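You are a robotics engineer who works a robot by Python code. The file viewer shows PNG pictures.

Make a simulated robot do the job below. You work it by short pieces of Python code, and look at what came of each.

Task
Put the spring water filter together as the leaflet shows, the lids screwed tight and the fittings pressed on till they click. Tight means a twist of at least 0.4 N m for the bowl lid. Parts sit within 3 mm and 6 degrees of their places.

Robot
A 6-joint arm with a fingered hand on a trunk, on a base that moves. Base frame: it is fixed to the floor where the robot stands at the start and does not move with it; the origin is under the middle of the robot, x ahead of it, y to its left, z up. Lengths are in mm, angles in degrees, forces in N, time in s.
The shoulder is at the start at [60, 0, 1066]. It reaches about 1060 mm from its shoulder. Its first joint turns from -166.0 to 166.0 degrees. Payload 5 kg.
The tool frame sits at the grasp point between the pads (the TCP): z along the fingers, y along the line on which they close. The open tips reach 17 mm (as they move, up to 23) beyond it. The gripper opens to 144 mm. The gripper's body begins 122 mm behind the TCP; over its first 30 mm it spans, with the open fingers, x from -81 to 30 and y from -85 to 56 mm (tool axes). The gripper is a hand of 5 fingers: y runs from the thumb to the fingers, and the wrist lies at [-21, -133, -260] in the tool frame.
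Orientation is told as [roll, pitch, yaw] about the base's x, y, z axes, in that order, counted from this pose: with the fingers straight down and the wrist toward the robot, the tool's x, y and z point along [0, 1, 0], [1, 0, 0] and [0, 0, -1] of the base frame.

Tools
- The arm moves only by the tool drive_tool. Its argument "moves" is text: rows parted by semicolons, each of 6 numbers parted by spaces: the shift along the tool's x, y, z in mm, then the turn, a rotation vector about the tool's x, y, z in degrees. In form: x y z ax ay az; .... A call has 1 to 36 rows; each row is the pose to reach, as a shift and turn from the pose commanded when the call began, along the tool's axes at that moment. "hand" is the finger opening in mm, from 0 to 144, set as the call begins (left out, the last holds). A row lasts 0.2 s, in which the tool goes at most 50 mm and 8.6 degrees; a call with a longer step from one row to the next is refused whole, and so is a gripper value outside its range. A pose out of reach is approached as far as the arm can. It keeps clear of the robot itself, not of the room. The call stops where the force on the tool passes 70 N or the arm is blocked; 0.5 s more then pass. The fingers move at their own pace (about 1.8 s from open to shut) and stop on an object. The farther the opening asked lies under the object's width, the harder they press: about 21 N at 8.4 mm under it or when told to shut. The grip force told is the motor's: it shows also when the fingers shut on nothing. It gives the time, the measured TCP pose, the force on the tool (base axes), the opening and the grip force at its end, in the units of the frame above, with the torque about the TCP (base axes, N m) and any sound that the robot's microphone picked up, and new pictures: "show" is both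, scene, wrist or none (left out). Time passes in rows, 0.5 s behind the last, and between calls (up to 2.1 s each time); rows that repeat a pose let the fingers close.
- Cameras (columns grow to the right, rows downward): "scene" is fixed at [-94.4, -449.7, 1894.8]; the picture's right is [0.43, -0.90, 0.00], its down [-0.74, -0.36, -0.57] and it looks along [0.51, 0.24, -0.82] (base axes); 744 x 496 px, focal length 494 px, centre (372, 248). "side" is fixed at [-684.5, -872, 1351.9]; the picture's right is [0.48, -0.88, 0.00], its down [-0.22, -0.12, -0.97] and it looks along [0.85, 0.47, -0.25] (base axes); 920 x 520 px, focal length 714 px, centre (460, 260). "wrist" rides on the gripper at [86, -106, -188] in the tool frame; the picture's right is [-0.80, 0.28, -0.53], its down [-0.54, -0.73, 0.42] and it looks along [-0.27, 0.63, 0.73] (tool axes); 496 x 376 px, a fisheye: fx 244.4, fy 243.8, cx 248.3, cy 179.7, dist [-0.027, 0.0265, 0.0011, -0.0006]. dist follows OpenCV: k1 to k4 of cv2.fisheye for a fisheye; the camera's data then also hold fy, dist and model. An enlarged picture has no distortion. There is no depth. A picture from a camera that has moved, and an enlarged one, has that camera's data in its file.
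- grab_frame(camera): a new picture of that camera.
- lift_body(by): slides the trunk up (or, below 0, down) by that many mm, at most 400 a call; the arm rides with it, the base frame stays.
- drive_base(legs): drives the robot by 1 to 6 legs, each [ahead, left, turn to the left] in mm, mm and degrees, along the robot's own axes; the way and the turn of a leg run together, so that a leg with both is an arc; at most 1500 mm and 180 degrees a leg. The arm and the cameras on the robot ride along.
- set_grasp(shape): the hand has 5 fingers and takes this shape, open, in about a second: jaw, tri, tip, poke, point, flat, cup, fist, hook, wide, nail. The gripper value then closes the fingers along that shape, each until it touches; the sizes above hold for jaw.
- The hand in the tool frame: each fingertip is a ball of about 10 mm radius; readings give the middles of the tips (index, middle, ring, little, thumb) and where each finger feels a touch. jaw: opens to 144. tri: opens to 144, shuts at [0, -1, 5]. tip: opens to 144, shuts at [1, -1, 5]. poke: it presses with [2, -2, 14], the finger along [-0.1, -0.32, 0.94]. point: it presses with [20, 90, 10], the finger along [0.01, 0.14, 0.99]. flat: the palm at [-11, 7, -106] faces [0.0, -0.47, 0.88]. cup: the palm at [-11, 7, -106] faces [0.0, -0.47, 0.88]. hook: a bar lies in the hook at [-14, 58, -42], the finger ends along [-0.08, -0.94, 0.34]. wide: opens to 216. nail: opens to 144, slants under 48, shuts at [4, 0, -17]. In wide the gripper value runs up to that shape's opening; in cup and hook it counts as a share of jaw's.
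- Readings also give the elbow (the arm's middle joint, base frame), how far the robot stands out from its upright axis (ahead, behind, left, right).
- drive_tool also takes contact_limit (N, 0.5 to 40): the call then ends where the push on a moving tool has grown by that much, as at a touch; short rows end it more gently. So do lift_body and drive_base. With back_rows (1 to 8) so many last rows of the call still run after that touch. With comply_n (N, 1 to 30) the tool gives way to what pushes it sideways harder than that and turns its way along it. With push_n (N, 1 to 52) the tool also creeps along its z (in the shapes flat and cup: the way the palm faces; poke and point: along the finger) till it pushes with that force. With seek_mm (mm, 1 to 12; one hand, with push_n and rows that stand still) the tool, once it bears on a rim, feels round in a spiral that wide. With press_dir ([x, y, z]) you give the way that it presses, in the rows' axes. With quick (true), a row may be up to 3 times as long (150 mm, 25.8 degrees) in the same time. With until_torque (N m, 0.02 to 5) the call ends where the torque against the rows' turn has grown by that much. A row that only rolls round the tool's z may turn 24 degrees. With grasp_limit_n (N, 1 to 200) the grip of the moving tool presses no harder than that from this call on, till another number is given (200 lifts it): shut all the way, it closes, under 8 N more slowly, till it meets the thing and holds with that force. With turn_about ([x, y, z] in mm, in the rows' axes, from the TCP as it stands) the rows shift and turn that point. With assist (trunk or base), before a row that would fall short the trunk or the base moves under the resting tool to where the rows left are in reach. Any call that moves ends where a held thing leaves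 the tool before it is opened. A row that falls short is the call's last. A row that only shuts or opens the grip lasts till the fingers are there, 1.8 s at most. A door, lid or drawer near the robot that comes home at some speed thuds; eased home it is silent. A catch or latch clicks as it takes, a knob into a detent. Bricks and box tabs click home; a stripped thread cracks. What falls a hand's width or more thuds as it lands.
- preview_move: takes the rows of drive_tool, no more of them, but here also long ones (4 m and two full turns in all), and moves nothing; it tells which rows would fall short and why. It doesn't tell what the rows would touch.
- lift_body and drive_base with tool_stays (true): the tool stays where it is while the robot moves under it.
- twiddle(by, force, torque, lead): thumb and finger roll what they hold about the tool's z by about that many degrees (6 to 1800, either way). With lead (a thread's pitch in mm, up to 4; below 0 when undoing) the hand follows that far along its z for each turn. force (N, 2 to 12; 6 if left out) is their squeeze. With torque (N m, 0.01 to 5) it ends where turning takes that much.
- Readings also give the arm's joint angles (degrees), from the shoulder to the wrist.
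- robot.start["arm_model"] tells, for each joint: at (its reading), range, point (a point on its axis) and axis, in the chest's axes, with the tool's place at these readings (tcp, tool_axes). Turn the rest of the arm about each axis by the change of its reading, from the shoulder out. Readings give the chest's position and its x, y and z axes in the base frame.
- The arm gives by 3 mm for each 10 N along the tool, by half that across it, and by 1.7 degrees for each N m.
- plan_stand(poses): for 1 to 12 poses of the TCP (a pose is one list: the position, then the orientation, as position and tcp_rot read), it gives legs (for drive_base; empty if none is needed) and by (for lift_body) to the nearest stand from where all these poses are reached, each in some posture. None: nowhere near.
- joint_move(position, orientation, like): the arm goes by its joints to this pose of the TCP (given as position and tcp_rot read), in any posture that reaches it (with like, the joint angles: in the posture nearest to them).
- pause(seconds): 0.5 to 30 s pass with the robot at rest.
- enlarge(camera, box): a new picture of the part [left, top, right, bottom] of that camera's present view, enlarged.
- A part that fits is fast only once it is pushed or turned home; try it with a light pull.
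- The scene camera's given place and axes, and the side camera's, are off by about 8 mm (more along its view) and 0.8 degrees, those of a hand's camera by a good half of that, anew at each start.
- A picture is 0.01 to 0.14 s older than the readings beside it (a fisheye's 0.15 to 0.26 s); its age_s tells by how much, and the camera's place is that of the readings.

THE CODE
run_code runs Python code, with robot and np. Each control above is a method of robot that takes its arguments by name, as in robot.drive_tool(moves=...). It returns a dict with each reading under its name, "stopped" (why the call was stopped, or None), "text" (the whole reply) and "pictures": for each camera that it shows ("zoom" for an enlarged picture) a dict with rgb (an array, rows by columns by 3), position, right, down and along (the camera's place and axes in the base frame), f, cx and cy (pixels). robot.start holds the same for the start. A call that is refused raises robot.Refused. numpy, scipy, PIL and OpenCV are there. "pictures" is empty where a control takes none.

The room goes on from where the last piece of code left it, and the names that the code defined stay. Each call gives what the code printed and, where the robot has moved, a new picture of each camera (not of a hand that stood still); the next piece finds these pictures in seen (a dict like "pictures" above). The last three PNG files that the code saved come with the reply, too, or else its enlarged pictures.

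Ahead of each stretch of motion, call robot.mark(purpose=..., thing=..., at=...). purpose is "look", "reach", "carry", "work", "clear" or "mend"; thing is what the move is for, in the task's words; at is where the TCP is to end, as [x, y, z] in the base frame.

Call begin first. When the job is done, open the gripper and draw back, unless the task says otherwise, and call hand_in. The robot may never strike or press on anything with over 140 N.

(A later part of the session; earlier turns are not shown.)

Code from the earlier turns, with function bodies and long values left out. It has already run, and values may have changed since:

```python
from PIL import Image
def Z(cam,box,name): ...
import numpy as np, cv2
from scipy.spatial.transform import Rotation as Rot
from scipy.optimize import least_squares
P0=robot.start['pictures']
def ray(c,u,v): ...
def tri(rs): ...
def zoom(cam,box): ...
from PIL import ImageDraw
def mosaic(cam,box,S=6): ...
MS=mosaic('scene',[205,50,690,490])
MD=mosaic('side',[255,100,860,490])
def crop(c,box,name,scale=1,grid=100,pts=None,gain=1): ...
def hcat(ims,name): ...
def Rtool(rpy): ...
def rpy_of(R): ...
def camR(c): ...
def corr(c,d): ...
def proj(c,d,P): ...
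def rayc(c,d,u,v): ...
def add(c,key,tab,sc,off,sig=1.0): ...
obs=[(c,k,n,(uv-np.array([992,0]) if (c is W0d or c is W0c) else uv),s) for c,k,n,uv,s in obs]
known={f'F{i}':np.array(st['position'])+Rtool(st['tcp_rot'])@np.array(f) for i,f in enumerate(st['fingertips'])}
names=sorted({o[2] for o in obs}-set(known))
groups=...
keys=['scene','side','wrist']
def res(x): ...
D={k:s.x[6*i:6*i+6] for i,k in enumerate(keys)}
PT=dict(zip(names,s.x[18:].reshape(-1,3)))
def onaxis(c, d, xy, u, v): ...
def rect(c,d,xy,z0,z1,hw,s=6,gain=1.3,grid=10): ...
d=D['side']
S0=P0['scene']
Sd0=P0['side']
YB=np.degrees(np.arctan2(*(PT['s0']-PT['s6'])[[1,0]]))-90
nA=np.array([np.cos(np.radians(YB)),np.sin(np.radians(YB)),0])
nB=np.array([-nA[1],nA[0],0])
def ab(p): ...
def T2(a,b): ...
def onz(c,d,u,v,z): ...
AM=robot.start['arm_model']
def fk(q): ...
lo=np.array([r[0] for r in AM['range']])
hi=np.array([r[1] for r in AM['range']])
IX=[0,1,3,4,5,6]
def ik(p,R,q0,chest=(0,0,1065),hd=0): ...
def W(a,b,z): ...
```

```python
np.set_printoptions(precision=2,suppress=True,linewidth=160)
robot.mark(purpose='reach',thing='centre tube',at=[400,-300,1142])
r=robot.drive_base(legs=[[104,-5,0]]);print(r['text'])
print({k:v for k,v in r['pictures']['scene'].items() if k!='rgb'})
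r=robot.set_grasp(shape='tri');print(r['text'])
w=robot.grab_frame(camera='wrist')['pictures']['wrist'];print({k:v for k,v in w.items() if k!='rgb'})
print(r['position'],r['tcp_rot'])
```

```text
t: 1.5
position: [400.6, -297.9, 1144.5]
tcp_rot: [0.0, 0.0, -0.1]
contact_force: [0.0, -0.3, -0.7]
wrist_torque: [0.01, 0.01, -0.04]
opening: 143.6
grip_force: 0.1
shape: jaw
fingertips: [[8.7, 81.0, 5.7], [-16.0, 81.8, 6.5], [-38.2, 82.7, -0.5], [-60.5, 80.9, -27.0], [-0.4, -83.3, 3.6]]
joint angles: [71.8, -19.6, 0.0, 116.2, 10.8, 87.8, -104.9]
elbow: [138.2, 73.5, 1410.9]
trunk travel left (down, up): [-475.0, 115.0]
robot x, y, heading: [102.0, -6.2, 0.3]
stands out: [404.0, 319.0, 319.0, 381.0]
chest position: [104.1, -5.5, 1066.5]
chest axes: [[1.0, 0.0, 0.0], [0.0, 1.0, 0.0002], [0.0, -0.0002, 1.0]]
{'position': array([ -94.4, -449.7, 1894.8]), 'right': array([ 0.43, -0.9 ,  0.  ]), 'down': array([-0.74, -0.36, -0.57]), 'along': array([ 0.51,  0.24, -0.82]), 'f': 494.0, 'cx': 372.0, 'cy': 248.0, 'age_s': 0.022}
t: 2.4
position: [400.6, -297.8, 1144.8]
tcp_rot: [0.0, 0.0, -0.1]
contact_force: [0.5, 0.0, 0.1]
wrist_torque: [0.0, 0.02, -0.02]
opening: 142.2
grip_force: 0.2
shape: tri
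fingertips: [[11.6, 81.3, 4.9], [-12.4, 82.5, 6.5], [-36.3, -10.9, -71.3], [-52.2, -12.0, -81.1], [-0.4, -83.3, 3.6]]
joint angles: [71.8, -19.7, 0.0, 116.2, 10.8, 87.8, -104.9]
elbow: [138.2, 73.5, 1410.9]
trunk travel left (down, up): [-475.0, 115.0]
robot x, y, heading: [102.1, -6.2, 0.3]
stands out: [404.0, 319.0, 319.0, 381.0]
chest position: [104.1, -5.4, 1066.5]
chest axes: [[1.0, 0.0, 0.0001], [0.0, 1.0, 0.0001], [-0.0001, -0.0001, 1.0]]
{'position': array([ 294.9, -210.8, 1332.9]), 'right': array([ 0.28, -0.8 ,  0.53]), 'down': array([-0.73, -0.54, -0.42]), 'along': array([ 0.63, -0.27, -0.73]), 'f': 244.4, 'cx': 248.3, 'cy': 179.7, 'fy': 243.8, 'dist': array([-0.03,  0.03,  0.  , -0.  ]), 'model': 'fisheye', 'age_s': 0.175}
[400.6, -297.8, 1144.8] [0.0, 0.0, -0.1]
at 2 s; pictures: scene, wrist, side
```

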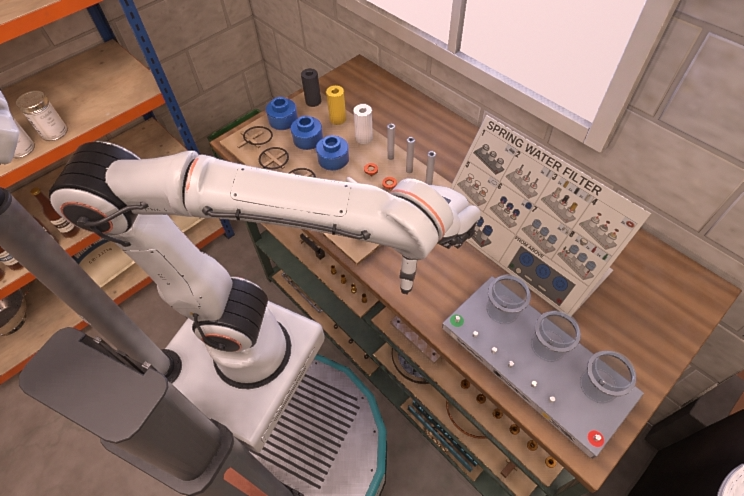

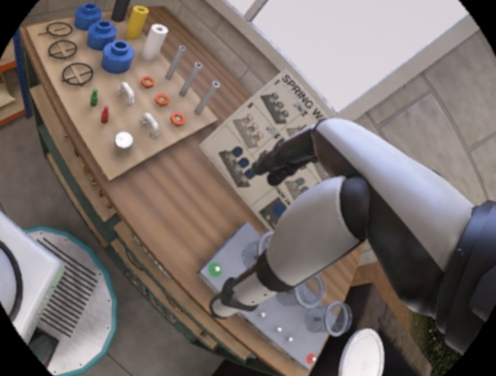

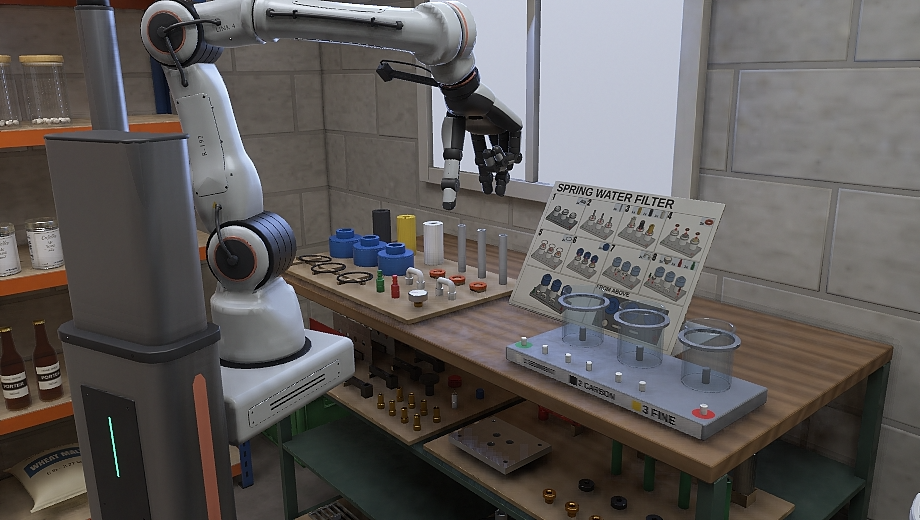

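```python
from scipy.ndimage import map_coordinates, gaussian_filter
UP=np.array([0,0,1.])
def basis(ax):
    ax=np.array(ax,float);ax/=np.linalg.norm(ax);e1=np.cross([0,1,0],ax) if abs(ax[1])<.9 else np.cross([1,0,0],ax);e1/=np.linalg.norm(e1);return e1,np.cross(ax,e1),ax
def circ(C,r,o=None,part='all',ax=UP,n=48,span=80):
    e1,e2,ax=basis(ax)
    if part=='all': t=np.linspace(0,2*np.pi,n,endpoint=False)
    else:
        v=o-C;t0=np.arctan2(v@e2,v@e1)+(np.pi if part=='far' else 0);t=t0+np.radians(np.linspace(-span,span,n//2))
    return C+r*(np.outer(np.cos(t),e1)+np.outer(np.sin(t),e2)),-np.outer(np.sin(t),e1)+np.outer(np.cos(t),e2)
def sil(C,r,h0,h1,o,ax=UP,n=16,sides=(-1,1)):
    e1,e2,ax=basis(ax);v=o-C;v=v-ax*(v@ax);dd=np.linalg.norm(v);v/=dd;w=np.cross(ax,v);c=r/dd;s=np.sqrt(1-c*c)
    P=[C+r*(c*v+sg*s*w)+h*ax for sg in sides for h in np.linspace(h0,h1,n)]
    return np.array(P),np.tile(ax,(len(P),1))
def grads(c,sig=1.2):
    k=('g',sig)
    if k not in c:
        a=(c['rgb'].astype(np.float32)/255)**0.7*255
        a=cv2.GaussianBlur(a,(0,0),sig)
        c[k]=(cv2.Sobel(a,cv2.CV_32F,1,0,ksize=3)/8,cv2.Sobel(a,cv2.CV_32F,0,1,ksize=3)/8)
    return c[k]
def gmag(c,uv,nr,sig=1.2):
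    gx,gy=grads(c,sig);sh=uv.shape[:-1]
    m=(uv.reshape(-1,2)-0.5).astype(np.float32);nr=np.broadcast_to(nr,uv.shape).reshape(-1,2)
    N=len(m);pad=(-N)%1000;m=np.r_[m,np.zeros((pad,2),np.float32)].reshape(-1,1000,2)
    a=cv2.remap(gx,m,None,cv2.INTER_LINEAR).reshape(-1,3)[:N];b=cv2.remap(gy,m,None,cv2.INTER_LINEAR).reshape(-1,3)[:N]
    return np.linalg.norm(a*nr[:,:1]+b*nr[:,1:],axis=1).reshape(sh)
def uvn(c,d,P,Tn):
    uv=proj(c,d,P);t=proj(c,d,P+Tn*0.1)-uv;t/=np.linalg.norm(t,axis=1)[:,None];return uv,np.c_[t[:,1],-t[:,0]]
def pxmm(c,d,P):
    o,R=corr(c,d);return c['f']/((np.array(P)-o)@R[:,2])
def shiftfit(c,d,P,Tn,rng_mm=3,cap=12):
    uv,nr=uvn(c,d,P,Tn);k=pxmm(c,d,P.mean(0));best=np.zeros(2);sig=1.2 if k<4 else 2.0
    for rg,stp in [(rng_mm*k,max(1.,k/4)),(1.5*max(1,k/4),0.15)]:
        g=np.arange(-rg,rg+1e-6,stp);S=np.stack(np.meshgrid(g,g),-1).reshape(-1,2)+best
        sc=np.sqrt(gmag(c,uv[None]+S[:,None],nr[None],sig)+.5).mean(1);best=S[sc.argmax()]
    return best,sc.max(),uv+best
def cat(*ms): return np.concatenate([m[0] for m in ms]),np.concatenate([m[1] for m in ms])
def feat(n,C,o):
    k=n.rstrip('0123456789')
    if k=='t': return cat(circ(C-UP*.5,9.9,o,'far'),circ(C-UP*1.3,6.5,o,'all'),sil(C,10,-40,-3,o,n=8))
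    if k in('cw','cy','cb'): return cat(circ(C,25.7),circ(C-UP*2,10.7),sil(C,26,-30,-3,o,n=6))
    if k=='l': return cat(circ(C,18),circ(C-UP*.5,24.9,o,'far'),circ(C-UP*20.8,45.7,o,'far'))
    if k=='w': return cat(circ(C-UP*.3,19.9,o,'far'),circ(C-UP*7.7,19.9,o,'near'),circ(C,12))
    if k=='ga': return cat(circ(C+UP*.3,19),circ(C-UP*16,21,o,'near'))
    if k in('dg','dr'): return circ(C,16)
    if k=='f': return cat(circ(C,38),circ(C-UP*.5,46,o,'far'),circ(C-UP*6,46,o,'near'))
    if k=='s': return cat(sil(C,5,-12,-2,o,n=8),circ(C-UP*13.6,5,o,'near'),circ(C-UP*.5,4.3,o,'far'))
    if k=='o': return cat(circ(C-UP*.3,43.8,o,'far'),circ(C-UP*3.5,43.8,o,'near'),circ(C-UP*.3,39,o,'near'),circ(C-UP*3.5,39,o,'far'))
    if k in('re','gr'): return cat(sil(C,9.4,-46,-23,o,n=8),circ(C-UP*50,9.4,o,'near'),circ(C,4.8,o,'far'))
def fish(w,P):
    q=(np.atleast_2d(P)-w['position'])@camR(w);rr=np.hypot(q[:,0],q[:,1]);th=np.arctan2(rr,q[:,2]);k=w['dist']
    td=th*(1+k[0]*th**2+k[1]*th**4+k[2]*th**6+k[3]*th**8)
    return np.c_[w['cx']+w['f']*td*q[:,0]/rr,w['cy']+w['fy']*td*q[:,1]/rr],np.degrees(th)
def zoomat(cam,P,half_mm,base=None):
    base=base or robot.grab_frame(camera=cam)['pictures'][cam];H,Wd=base['rgb'].shape[:2];P=np.array(P,float)
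    o,R=corr(base,D[cam]);o0,R0_=corr(base,np.zeros(6));Pn=o0+R0_@(R.T@(P-o))
    if cam=='wrist':
        uv,th=fish(base,Pn);uv=uv[0];h=max(half_mm*base['f']/np.linalg.norm(P-o),30);hw=hh=h
    else:
        uv=proj(base,D[cam],P)[0];hh=max(half_mm*pxmm(base,D[cam],P),H/12);hw=hh*Wd/H
    if not(0<uv[0]<Wd and 0<uv[1]<H): return None
    l=np.clip(uv[0]-hw,0,Wd-2*hw);t=np.clip(uv[1]-hh,0,H-2*hh)
    z=zoom(cam,[max(l,0),max(t,0),min(l+2*hw,Wd),min(t+2*hh,H)]);z['cam']=cam;return z
def tile(c,uv,ctr,half,size=240,txt=''):
    im=crop(c,[ctr[0]-half,ctr[1]-half,ctr[0]+half,ctr[1]+half],None,size/(2*half),0,uv,1.3).resize((size,size));ImageDraw.Draw(im).text((2,2),txt,fill=(255,255,0));return im
def sheet(ims,name,nc=6):
    w=max(i.width for i in ims);h=max(i.height for i in ims);nc=min(nc,len(ims));o=Image.new('RGB',(w*nc,h*((len(ims)+nc-1)//nc)))
    for i,m in enumerate(ims): o.paste(m,(i%nc*w,i//nc*h))
    o.save(name)
OB=[]
for c,k,nm in [(MS,'scene','a.png'),(MD,'side','b.png')]:
    ims=[]
    for n in names:
        if k=='side' and n=='cy': continue
        o,_=corr(c,D[k]);P,Tn=feat(n,PT[n],o);sft,sc,uv=shiftfit(c,D[k],P,Tn,1.5)
        OB.append(dict(c={a:b for a,b in c.items() if a in('position','right','down','along','f','cx','cy')},k=k,n=n,uv=proj(c,D[k],PT[n])[0]+sft,sig=0.5,view=k))
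        ims.append(tile(c,uv,uv.mean(0),np.abs(uv-uv.mean(0)).max()+12,txt=f'{n} {sft.round(1)}'))
    sheet(ims,nm)
```

```text
at 2 s; pictures: a.png, b.png
```

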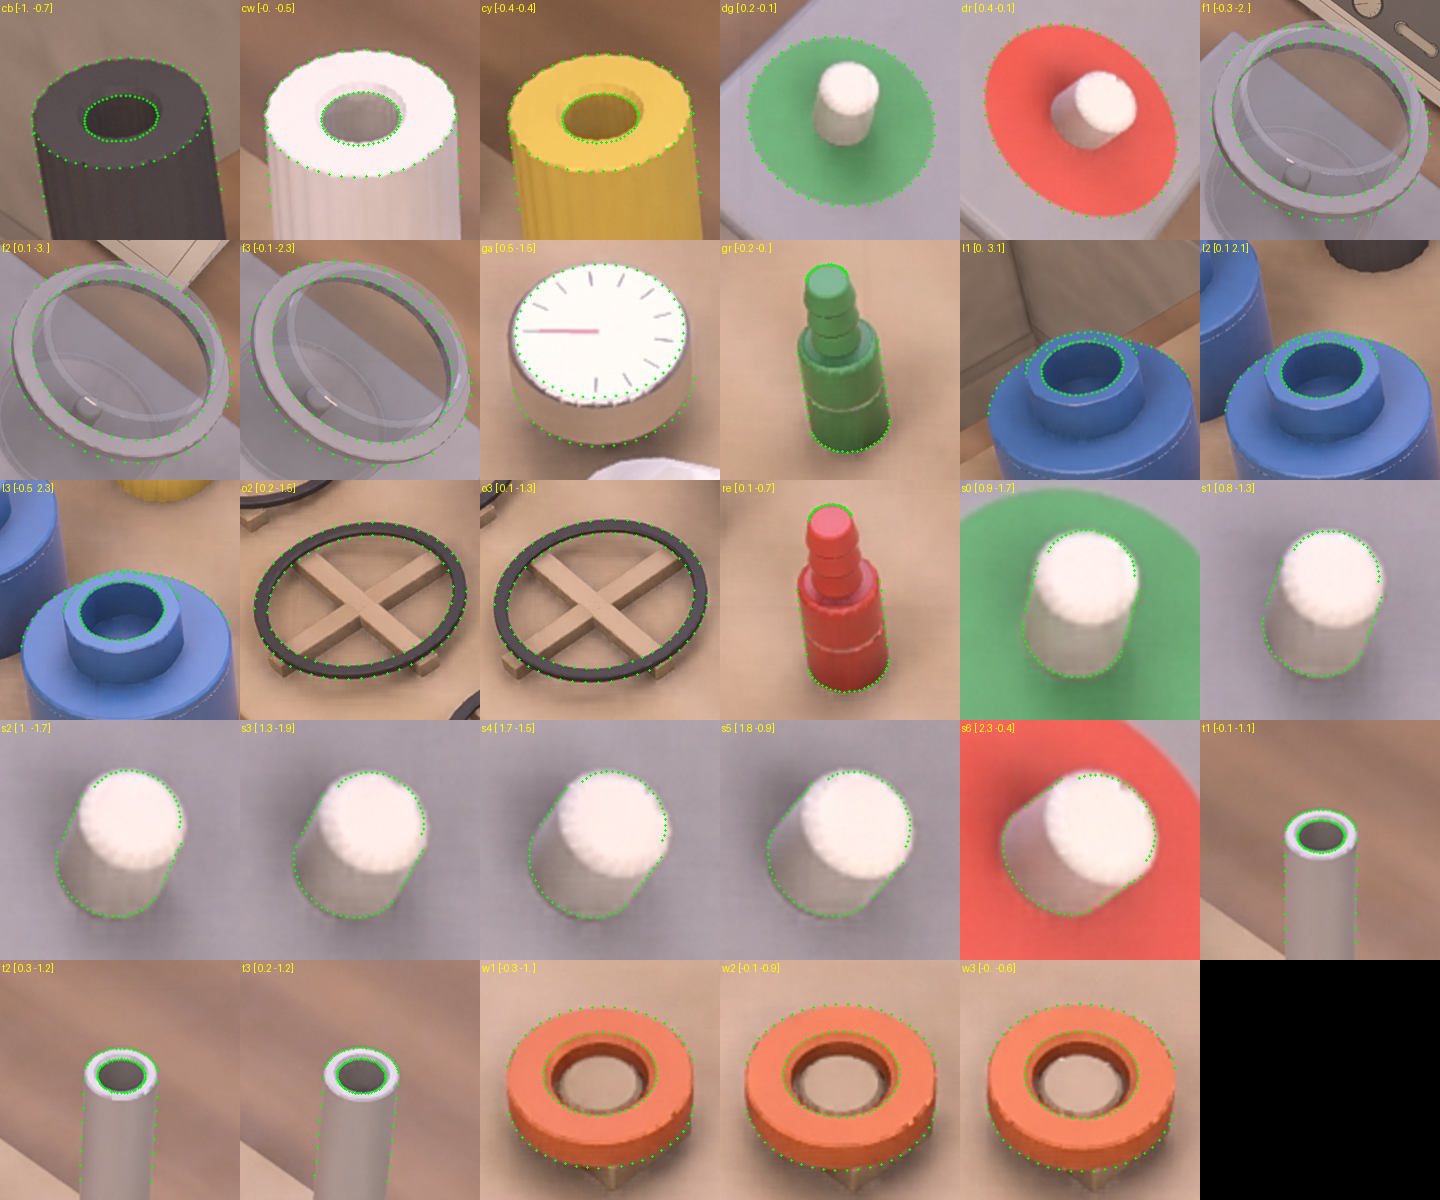

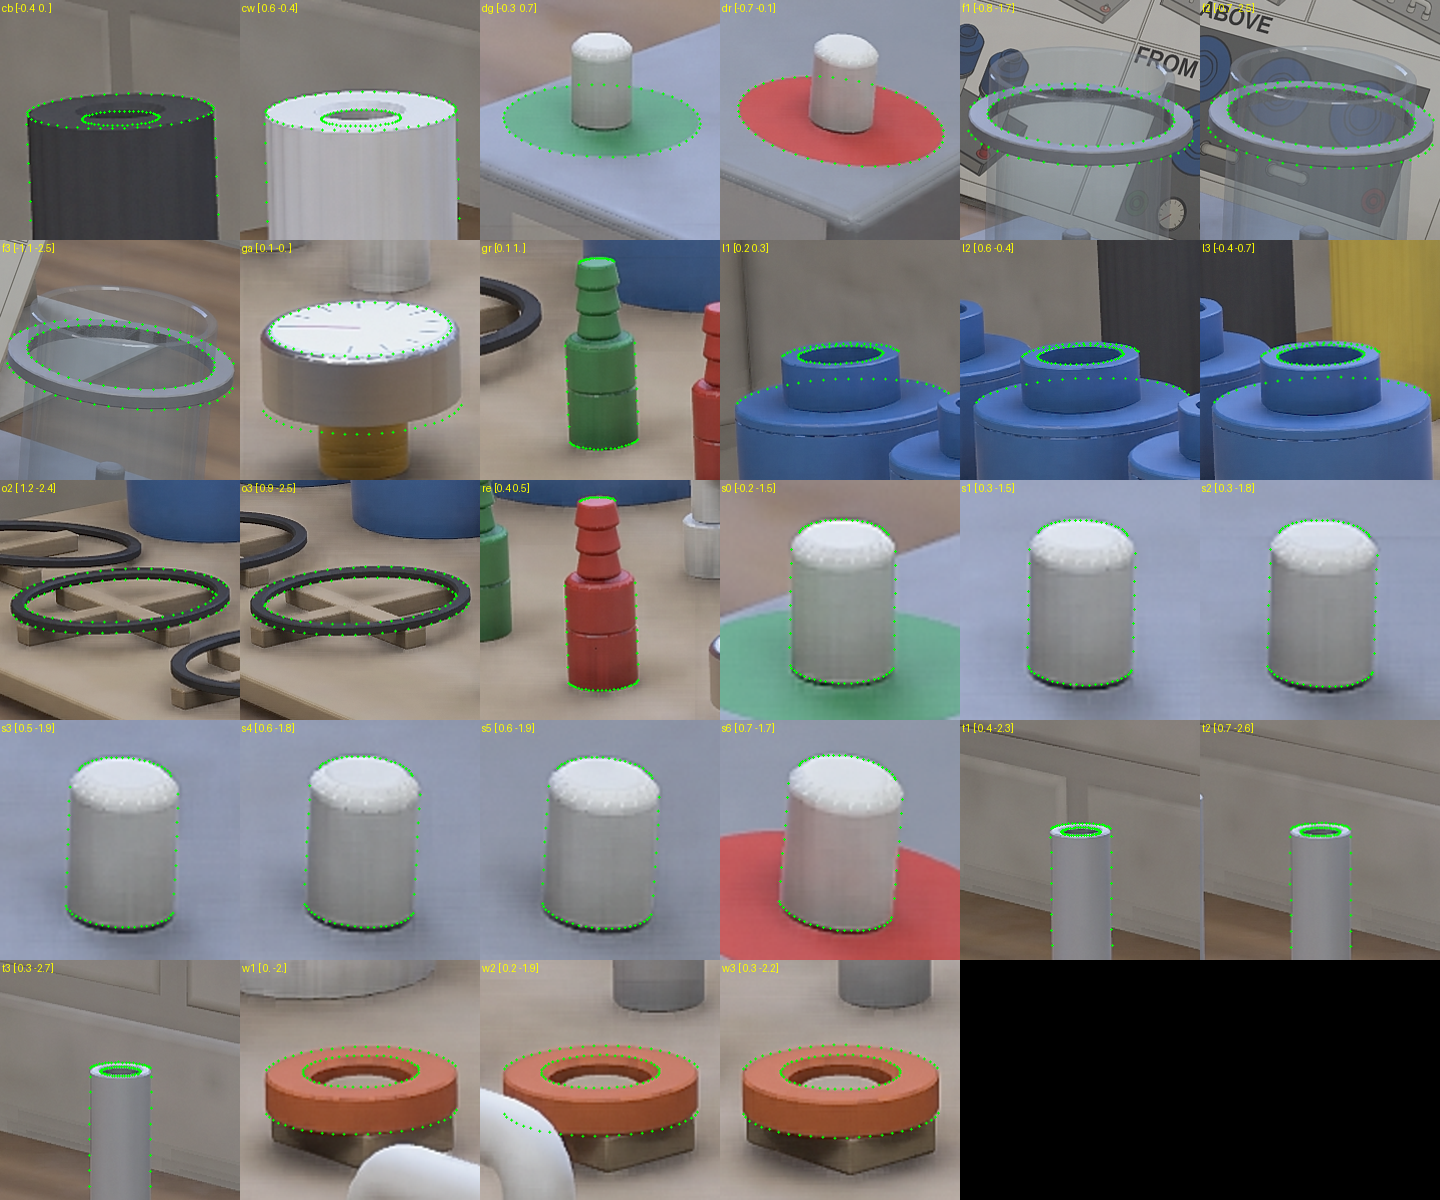

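```python
_feat=feat
def feat(n,C,o):
    if n=='ga': return cat(circ(C+UP*.3,19),circ(C-UP*14,21,o,'near'))
    return _feat(n,C,o)
def strip(c): return {a:b for a,b in c.items() if a in('position','right','down','along','f','cx','cy')}
VD={}
def wobs(view,nms,rng=3,png='a.png',maxang=58):
    base=robot.grab_frame(camera='wrist')['pictures']['wrist'];ims=[];out=[]
    for n in nms:
        if fish(base,PT[n])[1][0]>maxang: continue
        z=zoomat('wrist',PT[n],60 if n[0] in 'flo' else 35,base)
        if z is None: continue
        d=D['wrist']+VD.get(view,np.zeros(6));o,_=corr(z,d);P,Tn=feat(n,PT[n],o);sft,sc,uv=shiftfit(z,d,P,Tn,rng)
        k=pxmm(z,d,PT[n])
        out.append(dict(c=strip(z),k='wrist',n=n,uv=proj(z,d,PT[n])[0]+sft,sig=max(0.6,0.2*k),view=view))
        ims.append(tile(z,uv,uv.mean(0),np.abs(uv-uv.mean(0)).max()+12,txt=f'{n} {(sft/k).round(1)} {sc:.1f}'))
    if png: sheet(ims,png)
    return out
for c,k,n,uv,s_ in obs:
    if k=='wrist': OB.append(dict(c=strip(c),k=k,n=n,uv=uv,sig=1.5,view='v0'))
    if n[0]=='F': OB.append(dict(c=strip(c),k=k,n=n,uv=uv,sig=5,view=k))
EXTRA=[]
def BA(verbose=True):
    global D,PT,VD
    views=sorted({o['view'] for o in OB if o['k']=='wrist'});nv=len(views)
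    pn=[n for n in names]
    C=np.array([[o['c']['f'],o['c']['cx'],o['c']['cy']] for o in OB]);O=np.array([o['c']['position'] for o in OB],float);RR=np.array([corr(o['c'],np.zeros(6))[1] for o in OB])
    ki=np.array([keys.index(o['k']) for o in OB]);vi=np.array([views.index(o['view']) if o['k']=='wrist' else nv for o in OB])
    kn=list(known);pi=np.array([(pn+kn).index(o['n']) for o in OB]);UV=np.array([o['uv'] for o in OB]);SG=np.array([o['sig'] for o in OB]);KP=np.array([known[n] for n in kn])
    def parts(x): return x[:18].reshape(3,6),x[18:18+6*nv].reshape(nv,6),x[18+6*nv:].reshape(-1,3)
    def robs(x):
        Dk,V,P=parts(x);d=Dk[ki]+np.r_[V,np.zeros((1,6))][vi];Q=np.r_[P,KP][pi]
        q=np.einsum('nji,nj->ni',RR,Q-O)-d[:,:3];q=Rot.from_rotvec(np.radians(d[:,3:])).inv().apply(q)
        return (C[:,1:]+C[:,:1]*q[:,:2]/q[:,2:]-UV)/SG[:,None]
    def f(x):
        Dk,V,P=parts(x);e=robs(x);e=e/(1+(e*e).sum(1,keepdims=True)/9)**.25
        r=[e.ravel(),(Dk/np.array([[6,6,9,.6,.6,.6]]*2+[[3,3,6,.35,.35,.35]])).ravel(),(V/[.7,.7,.7,.08,.08,.08]).ravel()]
        for g in groups:
            z=P[[pn.index(n) for n in g],2];r.append((z-z.mean())/0.15)
        for fn in EXTRA: r.append(np.atleast_1d(fn(dict(zip(pn,P)),dict(zip(keys,Dk)))))
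        return np.concatenate(r)
    x0=np.r_[np.ravel([D[k] for k in keys]),np.ravel([VD.get(v,np.zeros(6)) for v in views]),np.ravel([PT[n] for n in pn])]
    s=least_squares(f,x0,x_scale='jac');Dk,V,P=parts(s.x)
    old=PT;D=dict(zip(keys,Dk));VD=dict(zip(views,V));PT=dict(zip(pn,P))
    sd=np.sqrt(np.diag(np.linalg.inv(s.jac.T@s.jac)));e=np.linalg.norm(robs(s.x),axis=1)
    if verbose:
        print('cost',round(s.cost,1),len(OB),D,'wsd',sd[12:18]);print({v:VD[v] for v in views[-4:]})
        for n in['t3','cb','ga','f1','f3']: print(n,PT[n],PT[n]-old[n],parts(sd)[2][pn.index(n)])
        print('outl',[(o['view'],o['n'],round(x,1)) for o,x in zip(OB,e) if x>3])
new=wobs('v1',[n for n in names if n not in('f1','f2','s1','s2','s3')])
```

```text
at 2 s; pictures: a.png
```

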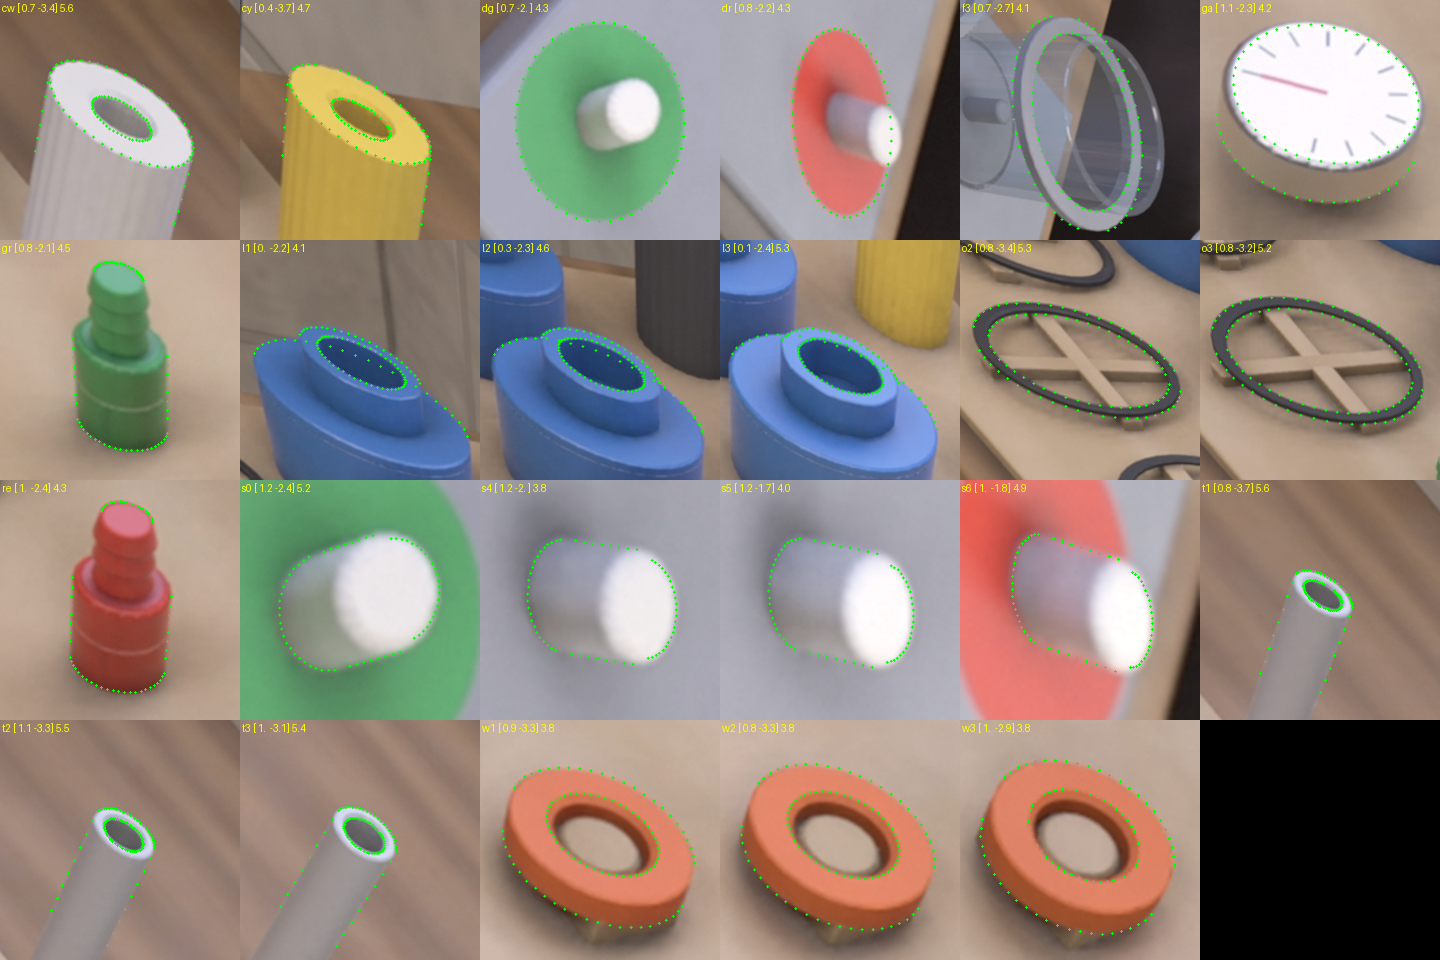

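```python
OB+=new;BA()
last=r
def tips(r): return np.array(r['position'])+np.array(r['fingertips'])@Rtool(r['tcp_rot']).T
def ballpts(C,o,rad=10.): 
    v=o-C;dd=np.linalg.norm(v);v/=dd
    return circ(C+v*rad*rad/dd,rad*np.sqrt(1-(rad/dd)**2),ax=v)
ims=[]
for cam in['wrist','side','scene']:
  for i in(0,1,4):
    C=tips(r)[i];z=zoomat(cam,C,22);d=D[cam];o,_=corr(z,d);uv=proj(z,d,ballpts(C,o)[0])
    ims.append(tile(z,uv,uv.mean(0),22*pxmm(z,d,C),400,f'{cam} {i}'))
sheet(ims,'a.png',3)
```

```text
cost 23.4 108 {'scene': array([-0.07,  0.19, -3.63,  0.08, -1.3 ,  0.74]), 'side': array([ 0.03,  2.6 ,  6.54, -0.13, -0.2 ,  0.65]), 'wrist': array([ -6.97,   0.52, -12.55,   0.07,   0.42,  -0.23])} wsd [1.3  2.6  1.88 0.17 0.16 0.14]
{'v0': array([-0.06, -0.41, -0.48,  0.06,  0.05, -0.  ]), 'v1': array([-0.32,  0.44,  0.31, -0.05, -0.03, -0.01])}
t3 [ 800.1  -164.77  975.91] [2.67 1.98 0.19] [4.33 2.64 1.82]
cb [979.31 307.95 962.9 ] [ 4.96  5.69 -0.68] [5.28 4.82 1.9 ]
ga [569.23 -71.6  884.81] [ 2.03  2.27 -0.82] [3.59 2.5  1.8 ]
f1 [ 503.04 -467.98  944.61] [ 1.51  0.94 -0.63] [3.47 1.63 1.61]
f3 [ 414.91 -701.94  944.57] [ 1.12  0.18 -0.67] [3.53 2.12 1.61]
outl []
at 2 s; pictures: a.png
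```

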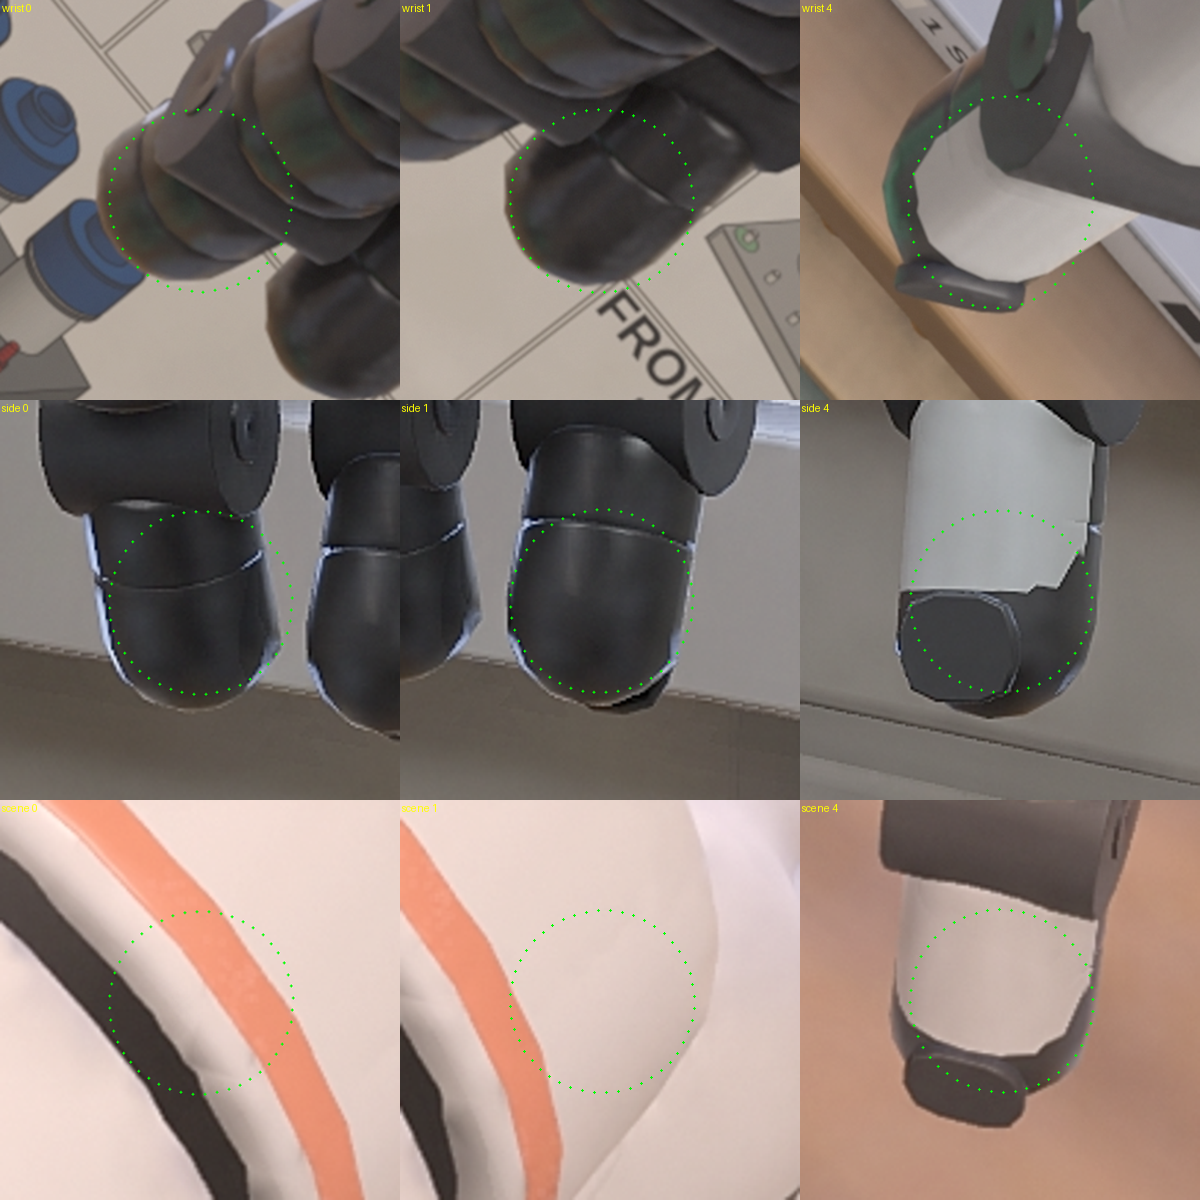

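```python
from scipy.interpolate import BSpline
CMD={'p':np.array([400.6,-297.7,1144.5]),'R':Rtool([0,0,-0.1])}
LOG=[]
def RT(yaw,tilt=0,roll=0):
    # tilt>0: fingers lean forward (wrist lower, nearer the robot)
    return Rtool([roll,-tilt,yaw])
def fmt(rows): return '; '.join(' '.join(f'{v:.3f}' for v in r_) for r_ in rows)
def torows(poses):
    return [np.r_[CMD['R'].T@(p-CMD['p']),np.degrees(Rot.from_matrix(CMD['R'].T@R).as_rotvec())] for p,R in poses]
def path(wps,vmax=47,wmax=7.8,acc=16,vend=None,blend=60):
    # wps: list of (position, R or None); corners are rounded; returns poses, one per row
    Ps=[CMD['p']]+[np.array(w[0],float) for w in wps];Rs=[CMD['R']]
    for w in wps: Rs.append(Rs[-1] if len(w)<2 or w[1] is None else w[1])
    rv=[Rot.from_matrix(R@Rs[0].T).as_rotvec()*180/np.pi*vmax/wmax for R in Rs]
    Q=np.c_[np.array(Ps),np.array(rv)];nrm=lambda v:np.maximum(np.linalg.norm(v[...,:3],axis=-1),np.linalg.norm(v[...,3:],axis=-1))
    pts=[Q[0]]
    for i in range(1,len(Q)-1):
        l0,l1=nrm(Q[i]-Q[i-1]),nrm(Q[i+1]-Q[i]);bl=wps[i-1][2] if len(wps[i-1])>2 else blend
        a=Q[i]+(Q[i-1]-Q[i])*min(bl/max(l0,1e-6),.5 if i>1 else .8);b=Q[i]+(Q[i+1]-Q[i])*min(bl/max(l1,1e-6),.5 if i<len(Q)-2 else .8)
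        for t in np.linspace(0,1,20): pts.append((1-t)**2*a+2*t*(1-t)*Q[i]+t*t*b)
    pts.append(Q[-1]);pts=np.array(pts);s=np.r_[0,np.cumsum(nrm(np.diff(pts,axis=0))+1e-9)];L=s[-1]
    for n in range(1,200):
        k=np.arange(n);v=np.minimum(vmax,np.minimum(acc*(k+.7),(vend or acc*.5)+acc*(n-1-k)))
        if v.sum()>=L: break
    ss=np.cumsum(v)*L/v.sum();X=np.array([np.interp(ss,s,pts[:,j]) for j in range(6)]).T
    return [(x[:3],Rot.from_rotvec(np.radians(x[3:]*wmax/vmax)).as_matrix()@Rs[0]) for x in X]
def brief(r):
    print('t',r['t'],'stop',r['stopped'],'pos',r['position'],'rot',r['tcp_rot'],'dcmd',np.array(r['position'])-CMD['p'],'F',r['contact_force'],'T',r['wrist_torque'],'open',r['opening'],'grip',r['grip_force'])
    std=('t:','position','tcp_rot','contact_force','wrist_torque','opening','grip_force','shape','elbow','robot x','stands','chest','trunk')
    for l in r['text'].split('\n'):
        if not l.startswith(std): print('   ',l)
def run(poses,quiet=False,**kw):
    global last
    r=robot.drive_tool(moves=fmt(torows(poses)),**kw);last=r
    if r['stopped'] is None and not any(k in kw for k in('push_n','comply_n')): CMD['p'],CMD['R']=poses[-1][0].copy(),poses[-1][1].copy()
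    else: CMD['p']=np.array(r['position'],float);CMD['R']=Rtool(r['tcp_rot'])
    LOG.append((CMD['p'].copy(),CMD['R'].copy(),{k:v for k,v in r.items() if k!='pictures'}))
    if not quiet: brief(r)
    return r
def prev(poses):
    r=robot.preview_move(moves=fmt(torows(poses)));print(len(poses),'rows:',r['text']);return r
def at(p,z): return np.array([p[0],p[1],z],float)
def ikpath(poses):
    q=last['joint angles'];out=[]
    for p,R in poses:
        q,e=ik(p,R,q,last['chest position']);out.append(np.r_[q[IX],e])
    out=np.array(out);print('q min',out.min(0),'max',out.max(0),'step',np.abs(np.diff(out,axis=0)).max(0) if len(out)>1 else 0)
tg=at(PT['t3'],1012)
ps=path([(W(760,140,1090),RT(-45)),(tg,RT(-48))]);prev(ps);ikpath(ps)
robot.mark(purpose='reach',thing='centre tube',at=tg.tolist())
r=run(ps,hand=50)
```

```text
13 rows: every row is in reach
fingertips at the last pose, as now bent (base frame): [[863.0, -216.0, 1006.0], [846.0, -233.0, 1005.0], [766.0, -180.0, 1083.0], [753.0, -190.0, 1092.0], [744.0, -103.0, 1008.0]]
q min [   7.31  -22.5    95.29  -47.72   47.46 -101.26    0.  ] max [ 69.82  17.22 120.57  12.22  85.22  47.44   0.  ] step [ 9.63  7.3   6.   11.29  9.52 20.36  0.  ]
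t 6.0 stop None pos [800.4, -164.0, 1010.3] rot [0.0, 0.1, -47.6] dcmd [ 0.3   0.77 -1.7 ] F [0.2, 0.3, -0.1] T [0.0, -0.01, -0.03] open 50.5 grip 0.0
    fingertips: [[11.9, 35.6, 6.9], [-11.8, 34.8, 6.6], [-35.6, -10.0, -78.1], [-51.3, -12.0, -87.7], [0.1, -37.2, 3.7]]
    joint angles: [8.0, 16.9, 0.0, 95.7, -47.5, 49.8, 47.2]
    joints allow a turn about the tool's z of: [90.0, -30.0]
at 6 s; pictures: scene, wrist, side
```

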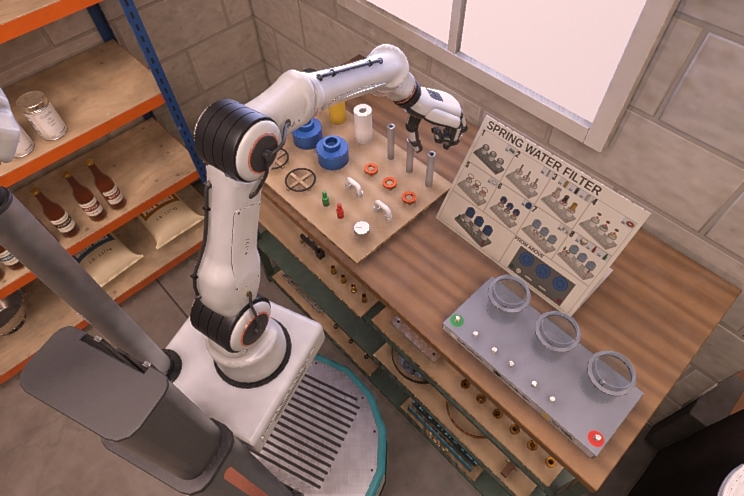

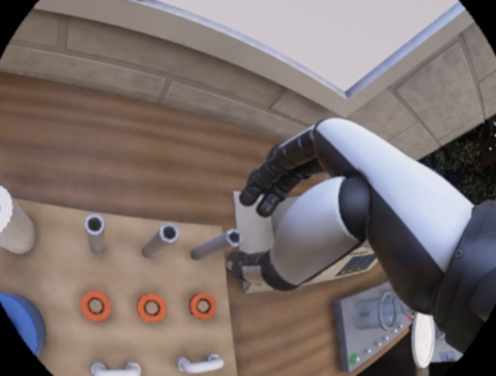

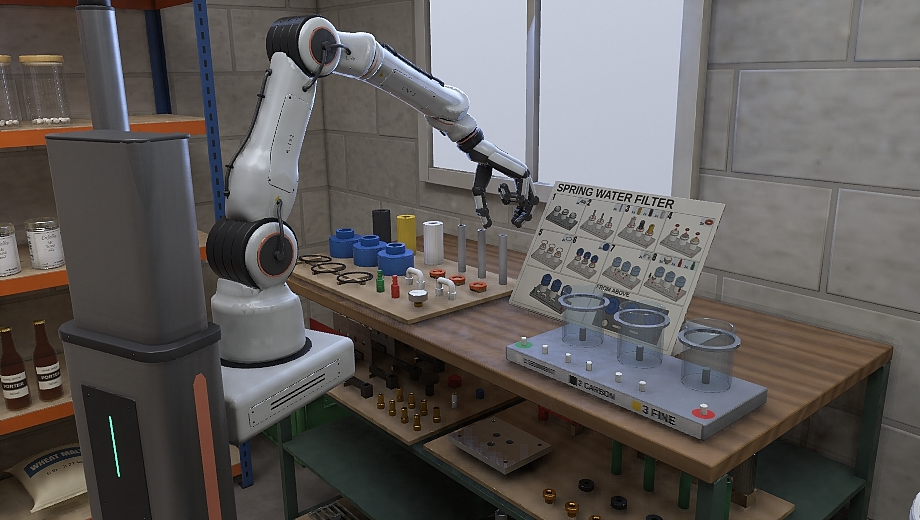

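```python
new=wobs('v2',['t1','t2','t3','w1','w2','w3','cw','dg','s0','s1','f1'],rng=5,maxang=62)
def showtips(r,cams=('wrist','side','scene'),name='b.png',half=22):
  ims=[]
  for cam in cams:
    for i in(0,1,4):
      C=tips(r)[i];z=zoomat(cam,C,half);d=D[cam];o,_=corr(z,d);uv=proj(z,d,ballpts(C,o,11 if i==4 else 10)[0])
      ims.append(tile(z,uv,uv.mean(0),half*pxmm(z,d,C),400,f'{cam} {i}'))
  sheet(ims,name,3)
showtips(last)
```

```text
at 6 s; pictures: a.png, b.png
```

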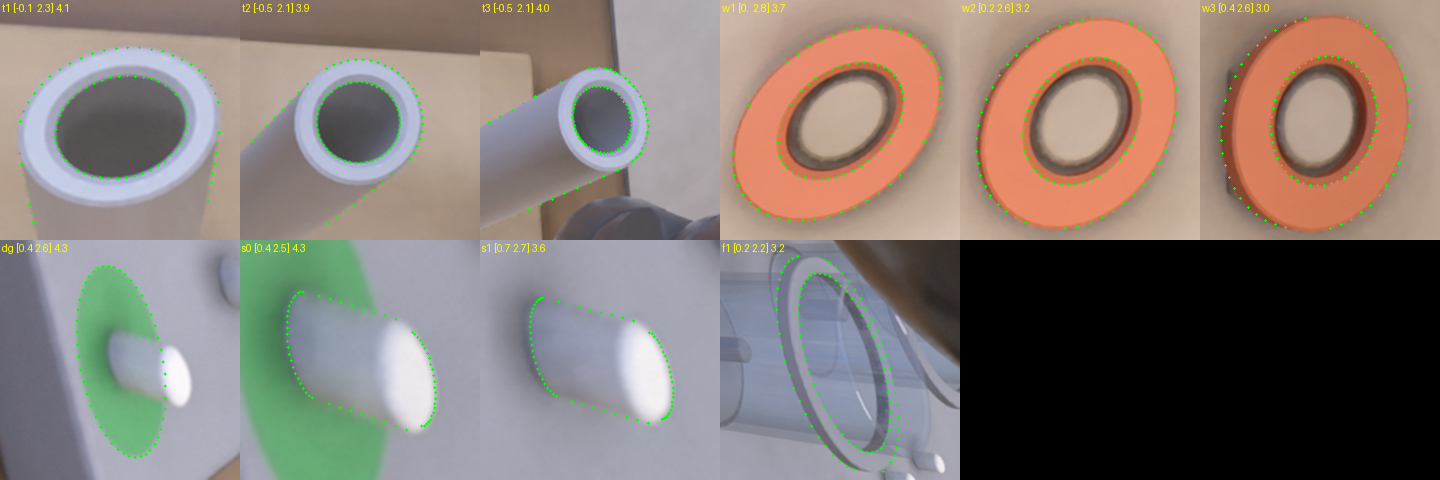

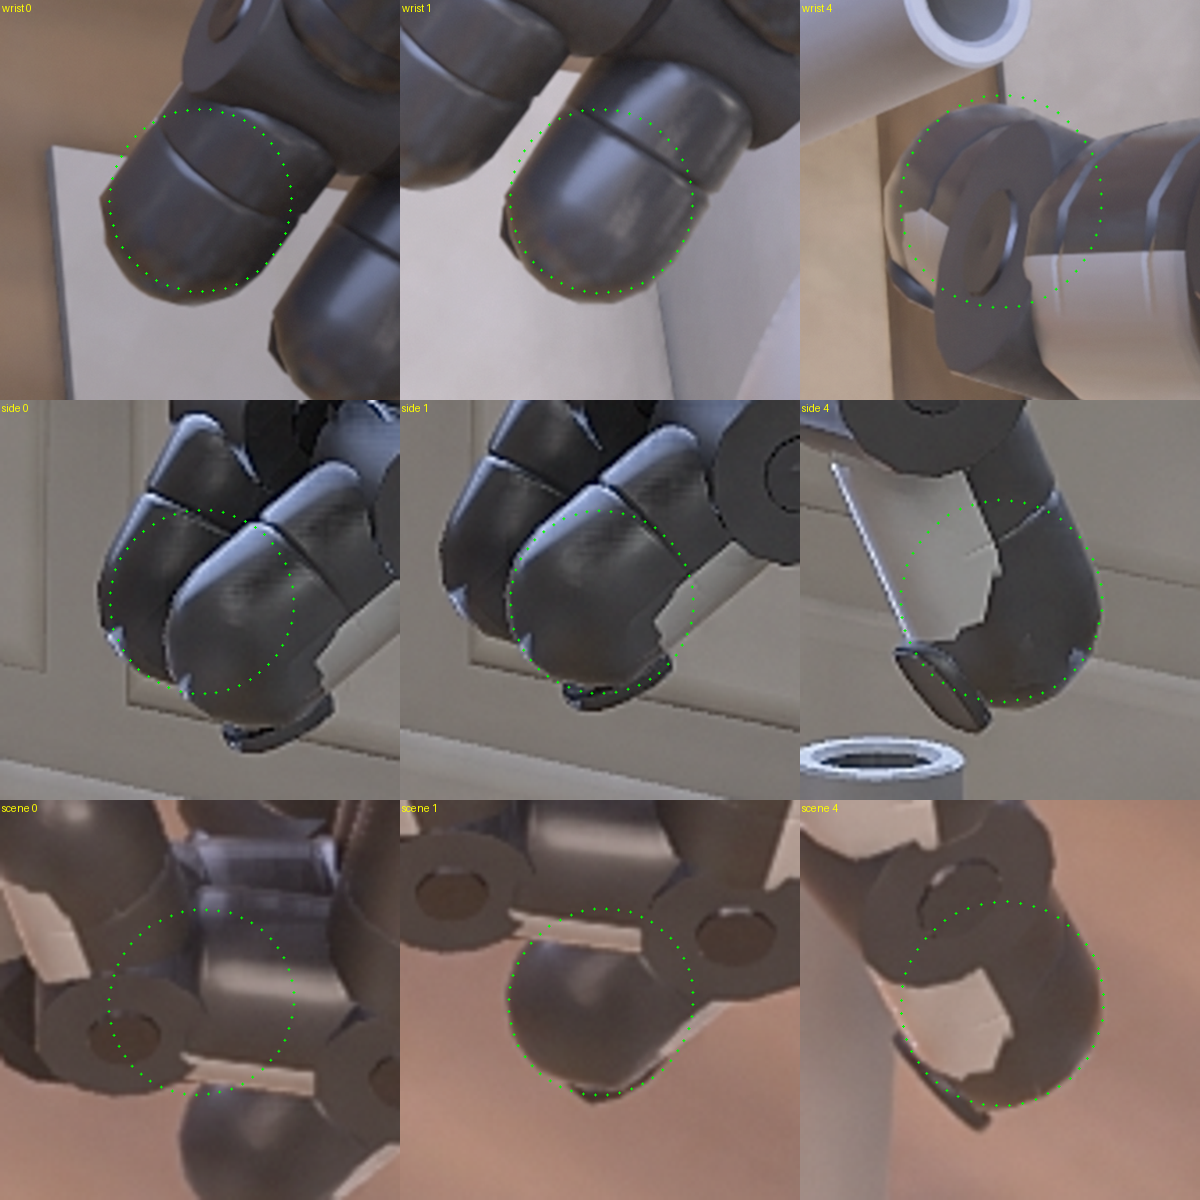

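```python
OB+=new
wb=robot.grab_frame(camera='wrist')['pictures']['wrist']
RCT=Rtool(last['tcp_rot']).T@corr(wb,np.zeros(6))[1];PCT=np.array([86,-106,-188.]);print(RCT.T.round(4).tolist())
def tcp_from_cam(wb):
    R=corr(wb,np.zeros(6))[1]@RCT.T;return np.array(wb['position'])-R@PCT,R
print(tcp_from_cam(wb)[0],last['position'],CMD['p'])
def addtip(cam,i,off_mm,sig,tag):
    C=tips(last)[i];z=zoomat(cam,C,22);k=pxmm(z,D[cam],C);uv=proj(z,D[cam],C)[0]+np.array(off_mm)*k;n=f'F{tag}{cam}{i}'
    if cam=='wrist':
        p,R=tcp_from_cam(wb);C=p+R@np.array(last['fingertips'][i])
        known[n]=C;OB.append(dict(c=strip(z),k=cam,n=n,uv=uv,sig=sig*k,view='tip'))
    else:
        known[n]=C+(tcp_from_cam(wb)[0]-last['position'])/2;OB.append(dict(c=strip(z),k=cam,n=n,uv=uv,sig=sig*k,view=cam))
for i,o in[(0,(-.7,.9)),(1,(-.3,.8)),(4,(-1.4,.8))]: addtip('wrist',i,o,.5,'a')
for i,o in[(0,(-.9,-.2)),(1,(-.3,.2)),(4,(0,.7))]: addtip('side',i,o,1,'a')
for i,o in[(1,(0,-.4)),(4,(.2,.1))]: addtip('scene',i,o,1,'a')
BA()
print(np.linalg.norm(PT['s2']-PT['s3']),np.linalg.norm(PT['f1']-PT['f3'])/2,PT['t3'][2]-PT['cw'][2],PT['f1'][2]-PT['dg'][2])
```

```text
[[-0.7968, 0.2838, -0.5335], [-0.5419, -0.7262, 0.423], [-0.2674, 0.6261, 0.7324]]
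[ 799.05 -162.52 1010.72] [800.4, -164.0, 1010.3] [ 800.1  -164.77 1012.  ]
cost 29.5 126 {'scene': array([ 0.73, -0.27, -3.  ,  0.04, -1.36,  0.69]), 'side': array([ 1.83,  1.18,  7.85, -0.17, -0.29,  0.68]), 'wrist': array([ -6.32,   0.6 , -12.94,   0.08,   0.35,  -0.28])} wsd [0.68 0.73 0.89 0.08 0.08 0.07]
{'tip': array([ 0.07,  0.43, -0.09, -0.02, -0.01, -0.01]), 'v0': array([-0.11, -0.31, -0.38,  0.04,  0.04, -0.01]), 'v1': array([-0.56,  0.65,  0.4 , -0.06, -0.03, -0.02]), 'v2': array([ 0.25, -0.74, -0.1 ,  0.05,  0.02,  0.02])}
t3 [ 798.86 -164.33  976.16] [-1.25  0.44  0.25] [0.78 0.5  0.54]
cb [976.71 307.68 963.37] [-2.6  -0.28  0.47] [1.41 1.3  0.64]
ga [567.82 -71.72 885.67] [-1.41 -0.12  0.86] [0.78 0.62 0.68]
f1 [ 502.46 -467.54  945.19] [-0.58  0.44  0.58] [0.72 0.63 0.57]
f3 [ 414.72 -701.29  945.17] [-0.19  0.66  0.6 ] [0.88 1.02 0.59]
outl []
44.951658176193895 124.83459070417024 12.776503879678785 75.78562543913631
at 6 s; pictures: 164_zoom.png, 166_zoom.png, 168_zoom.png
```

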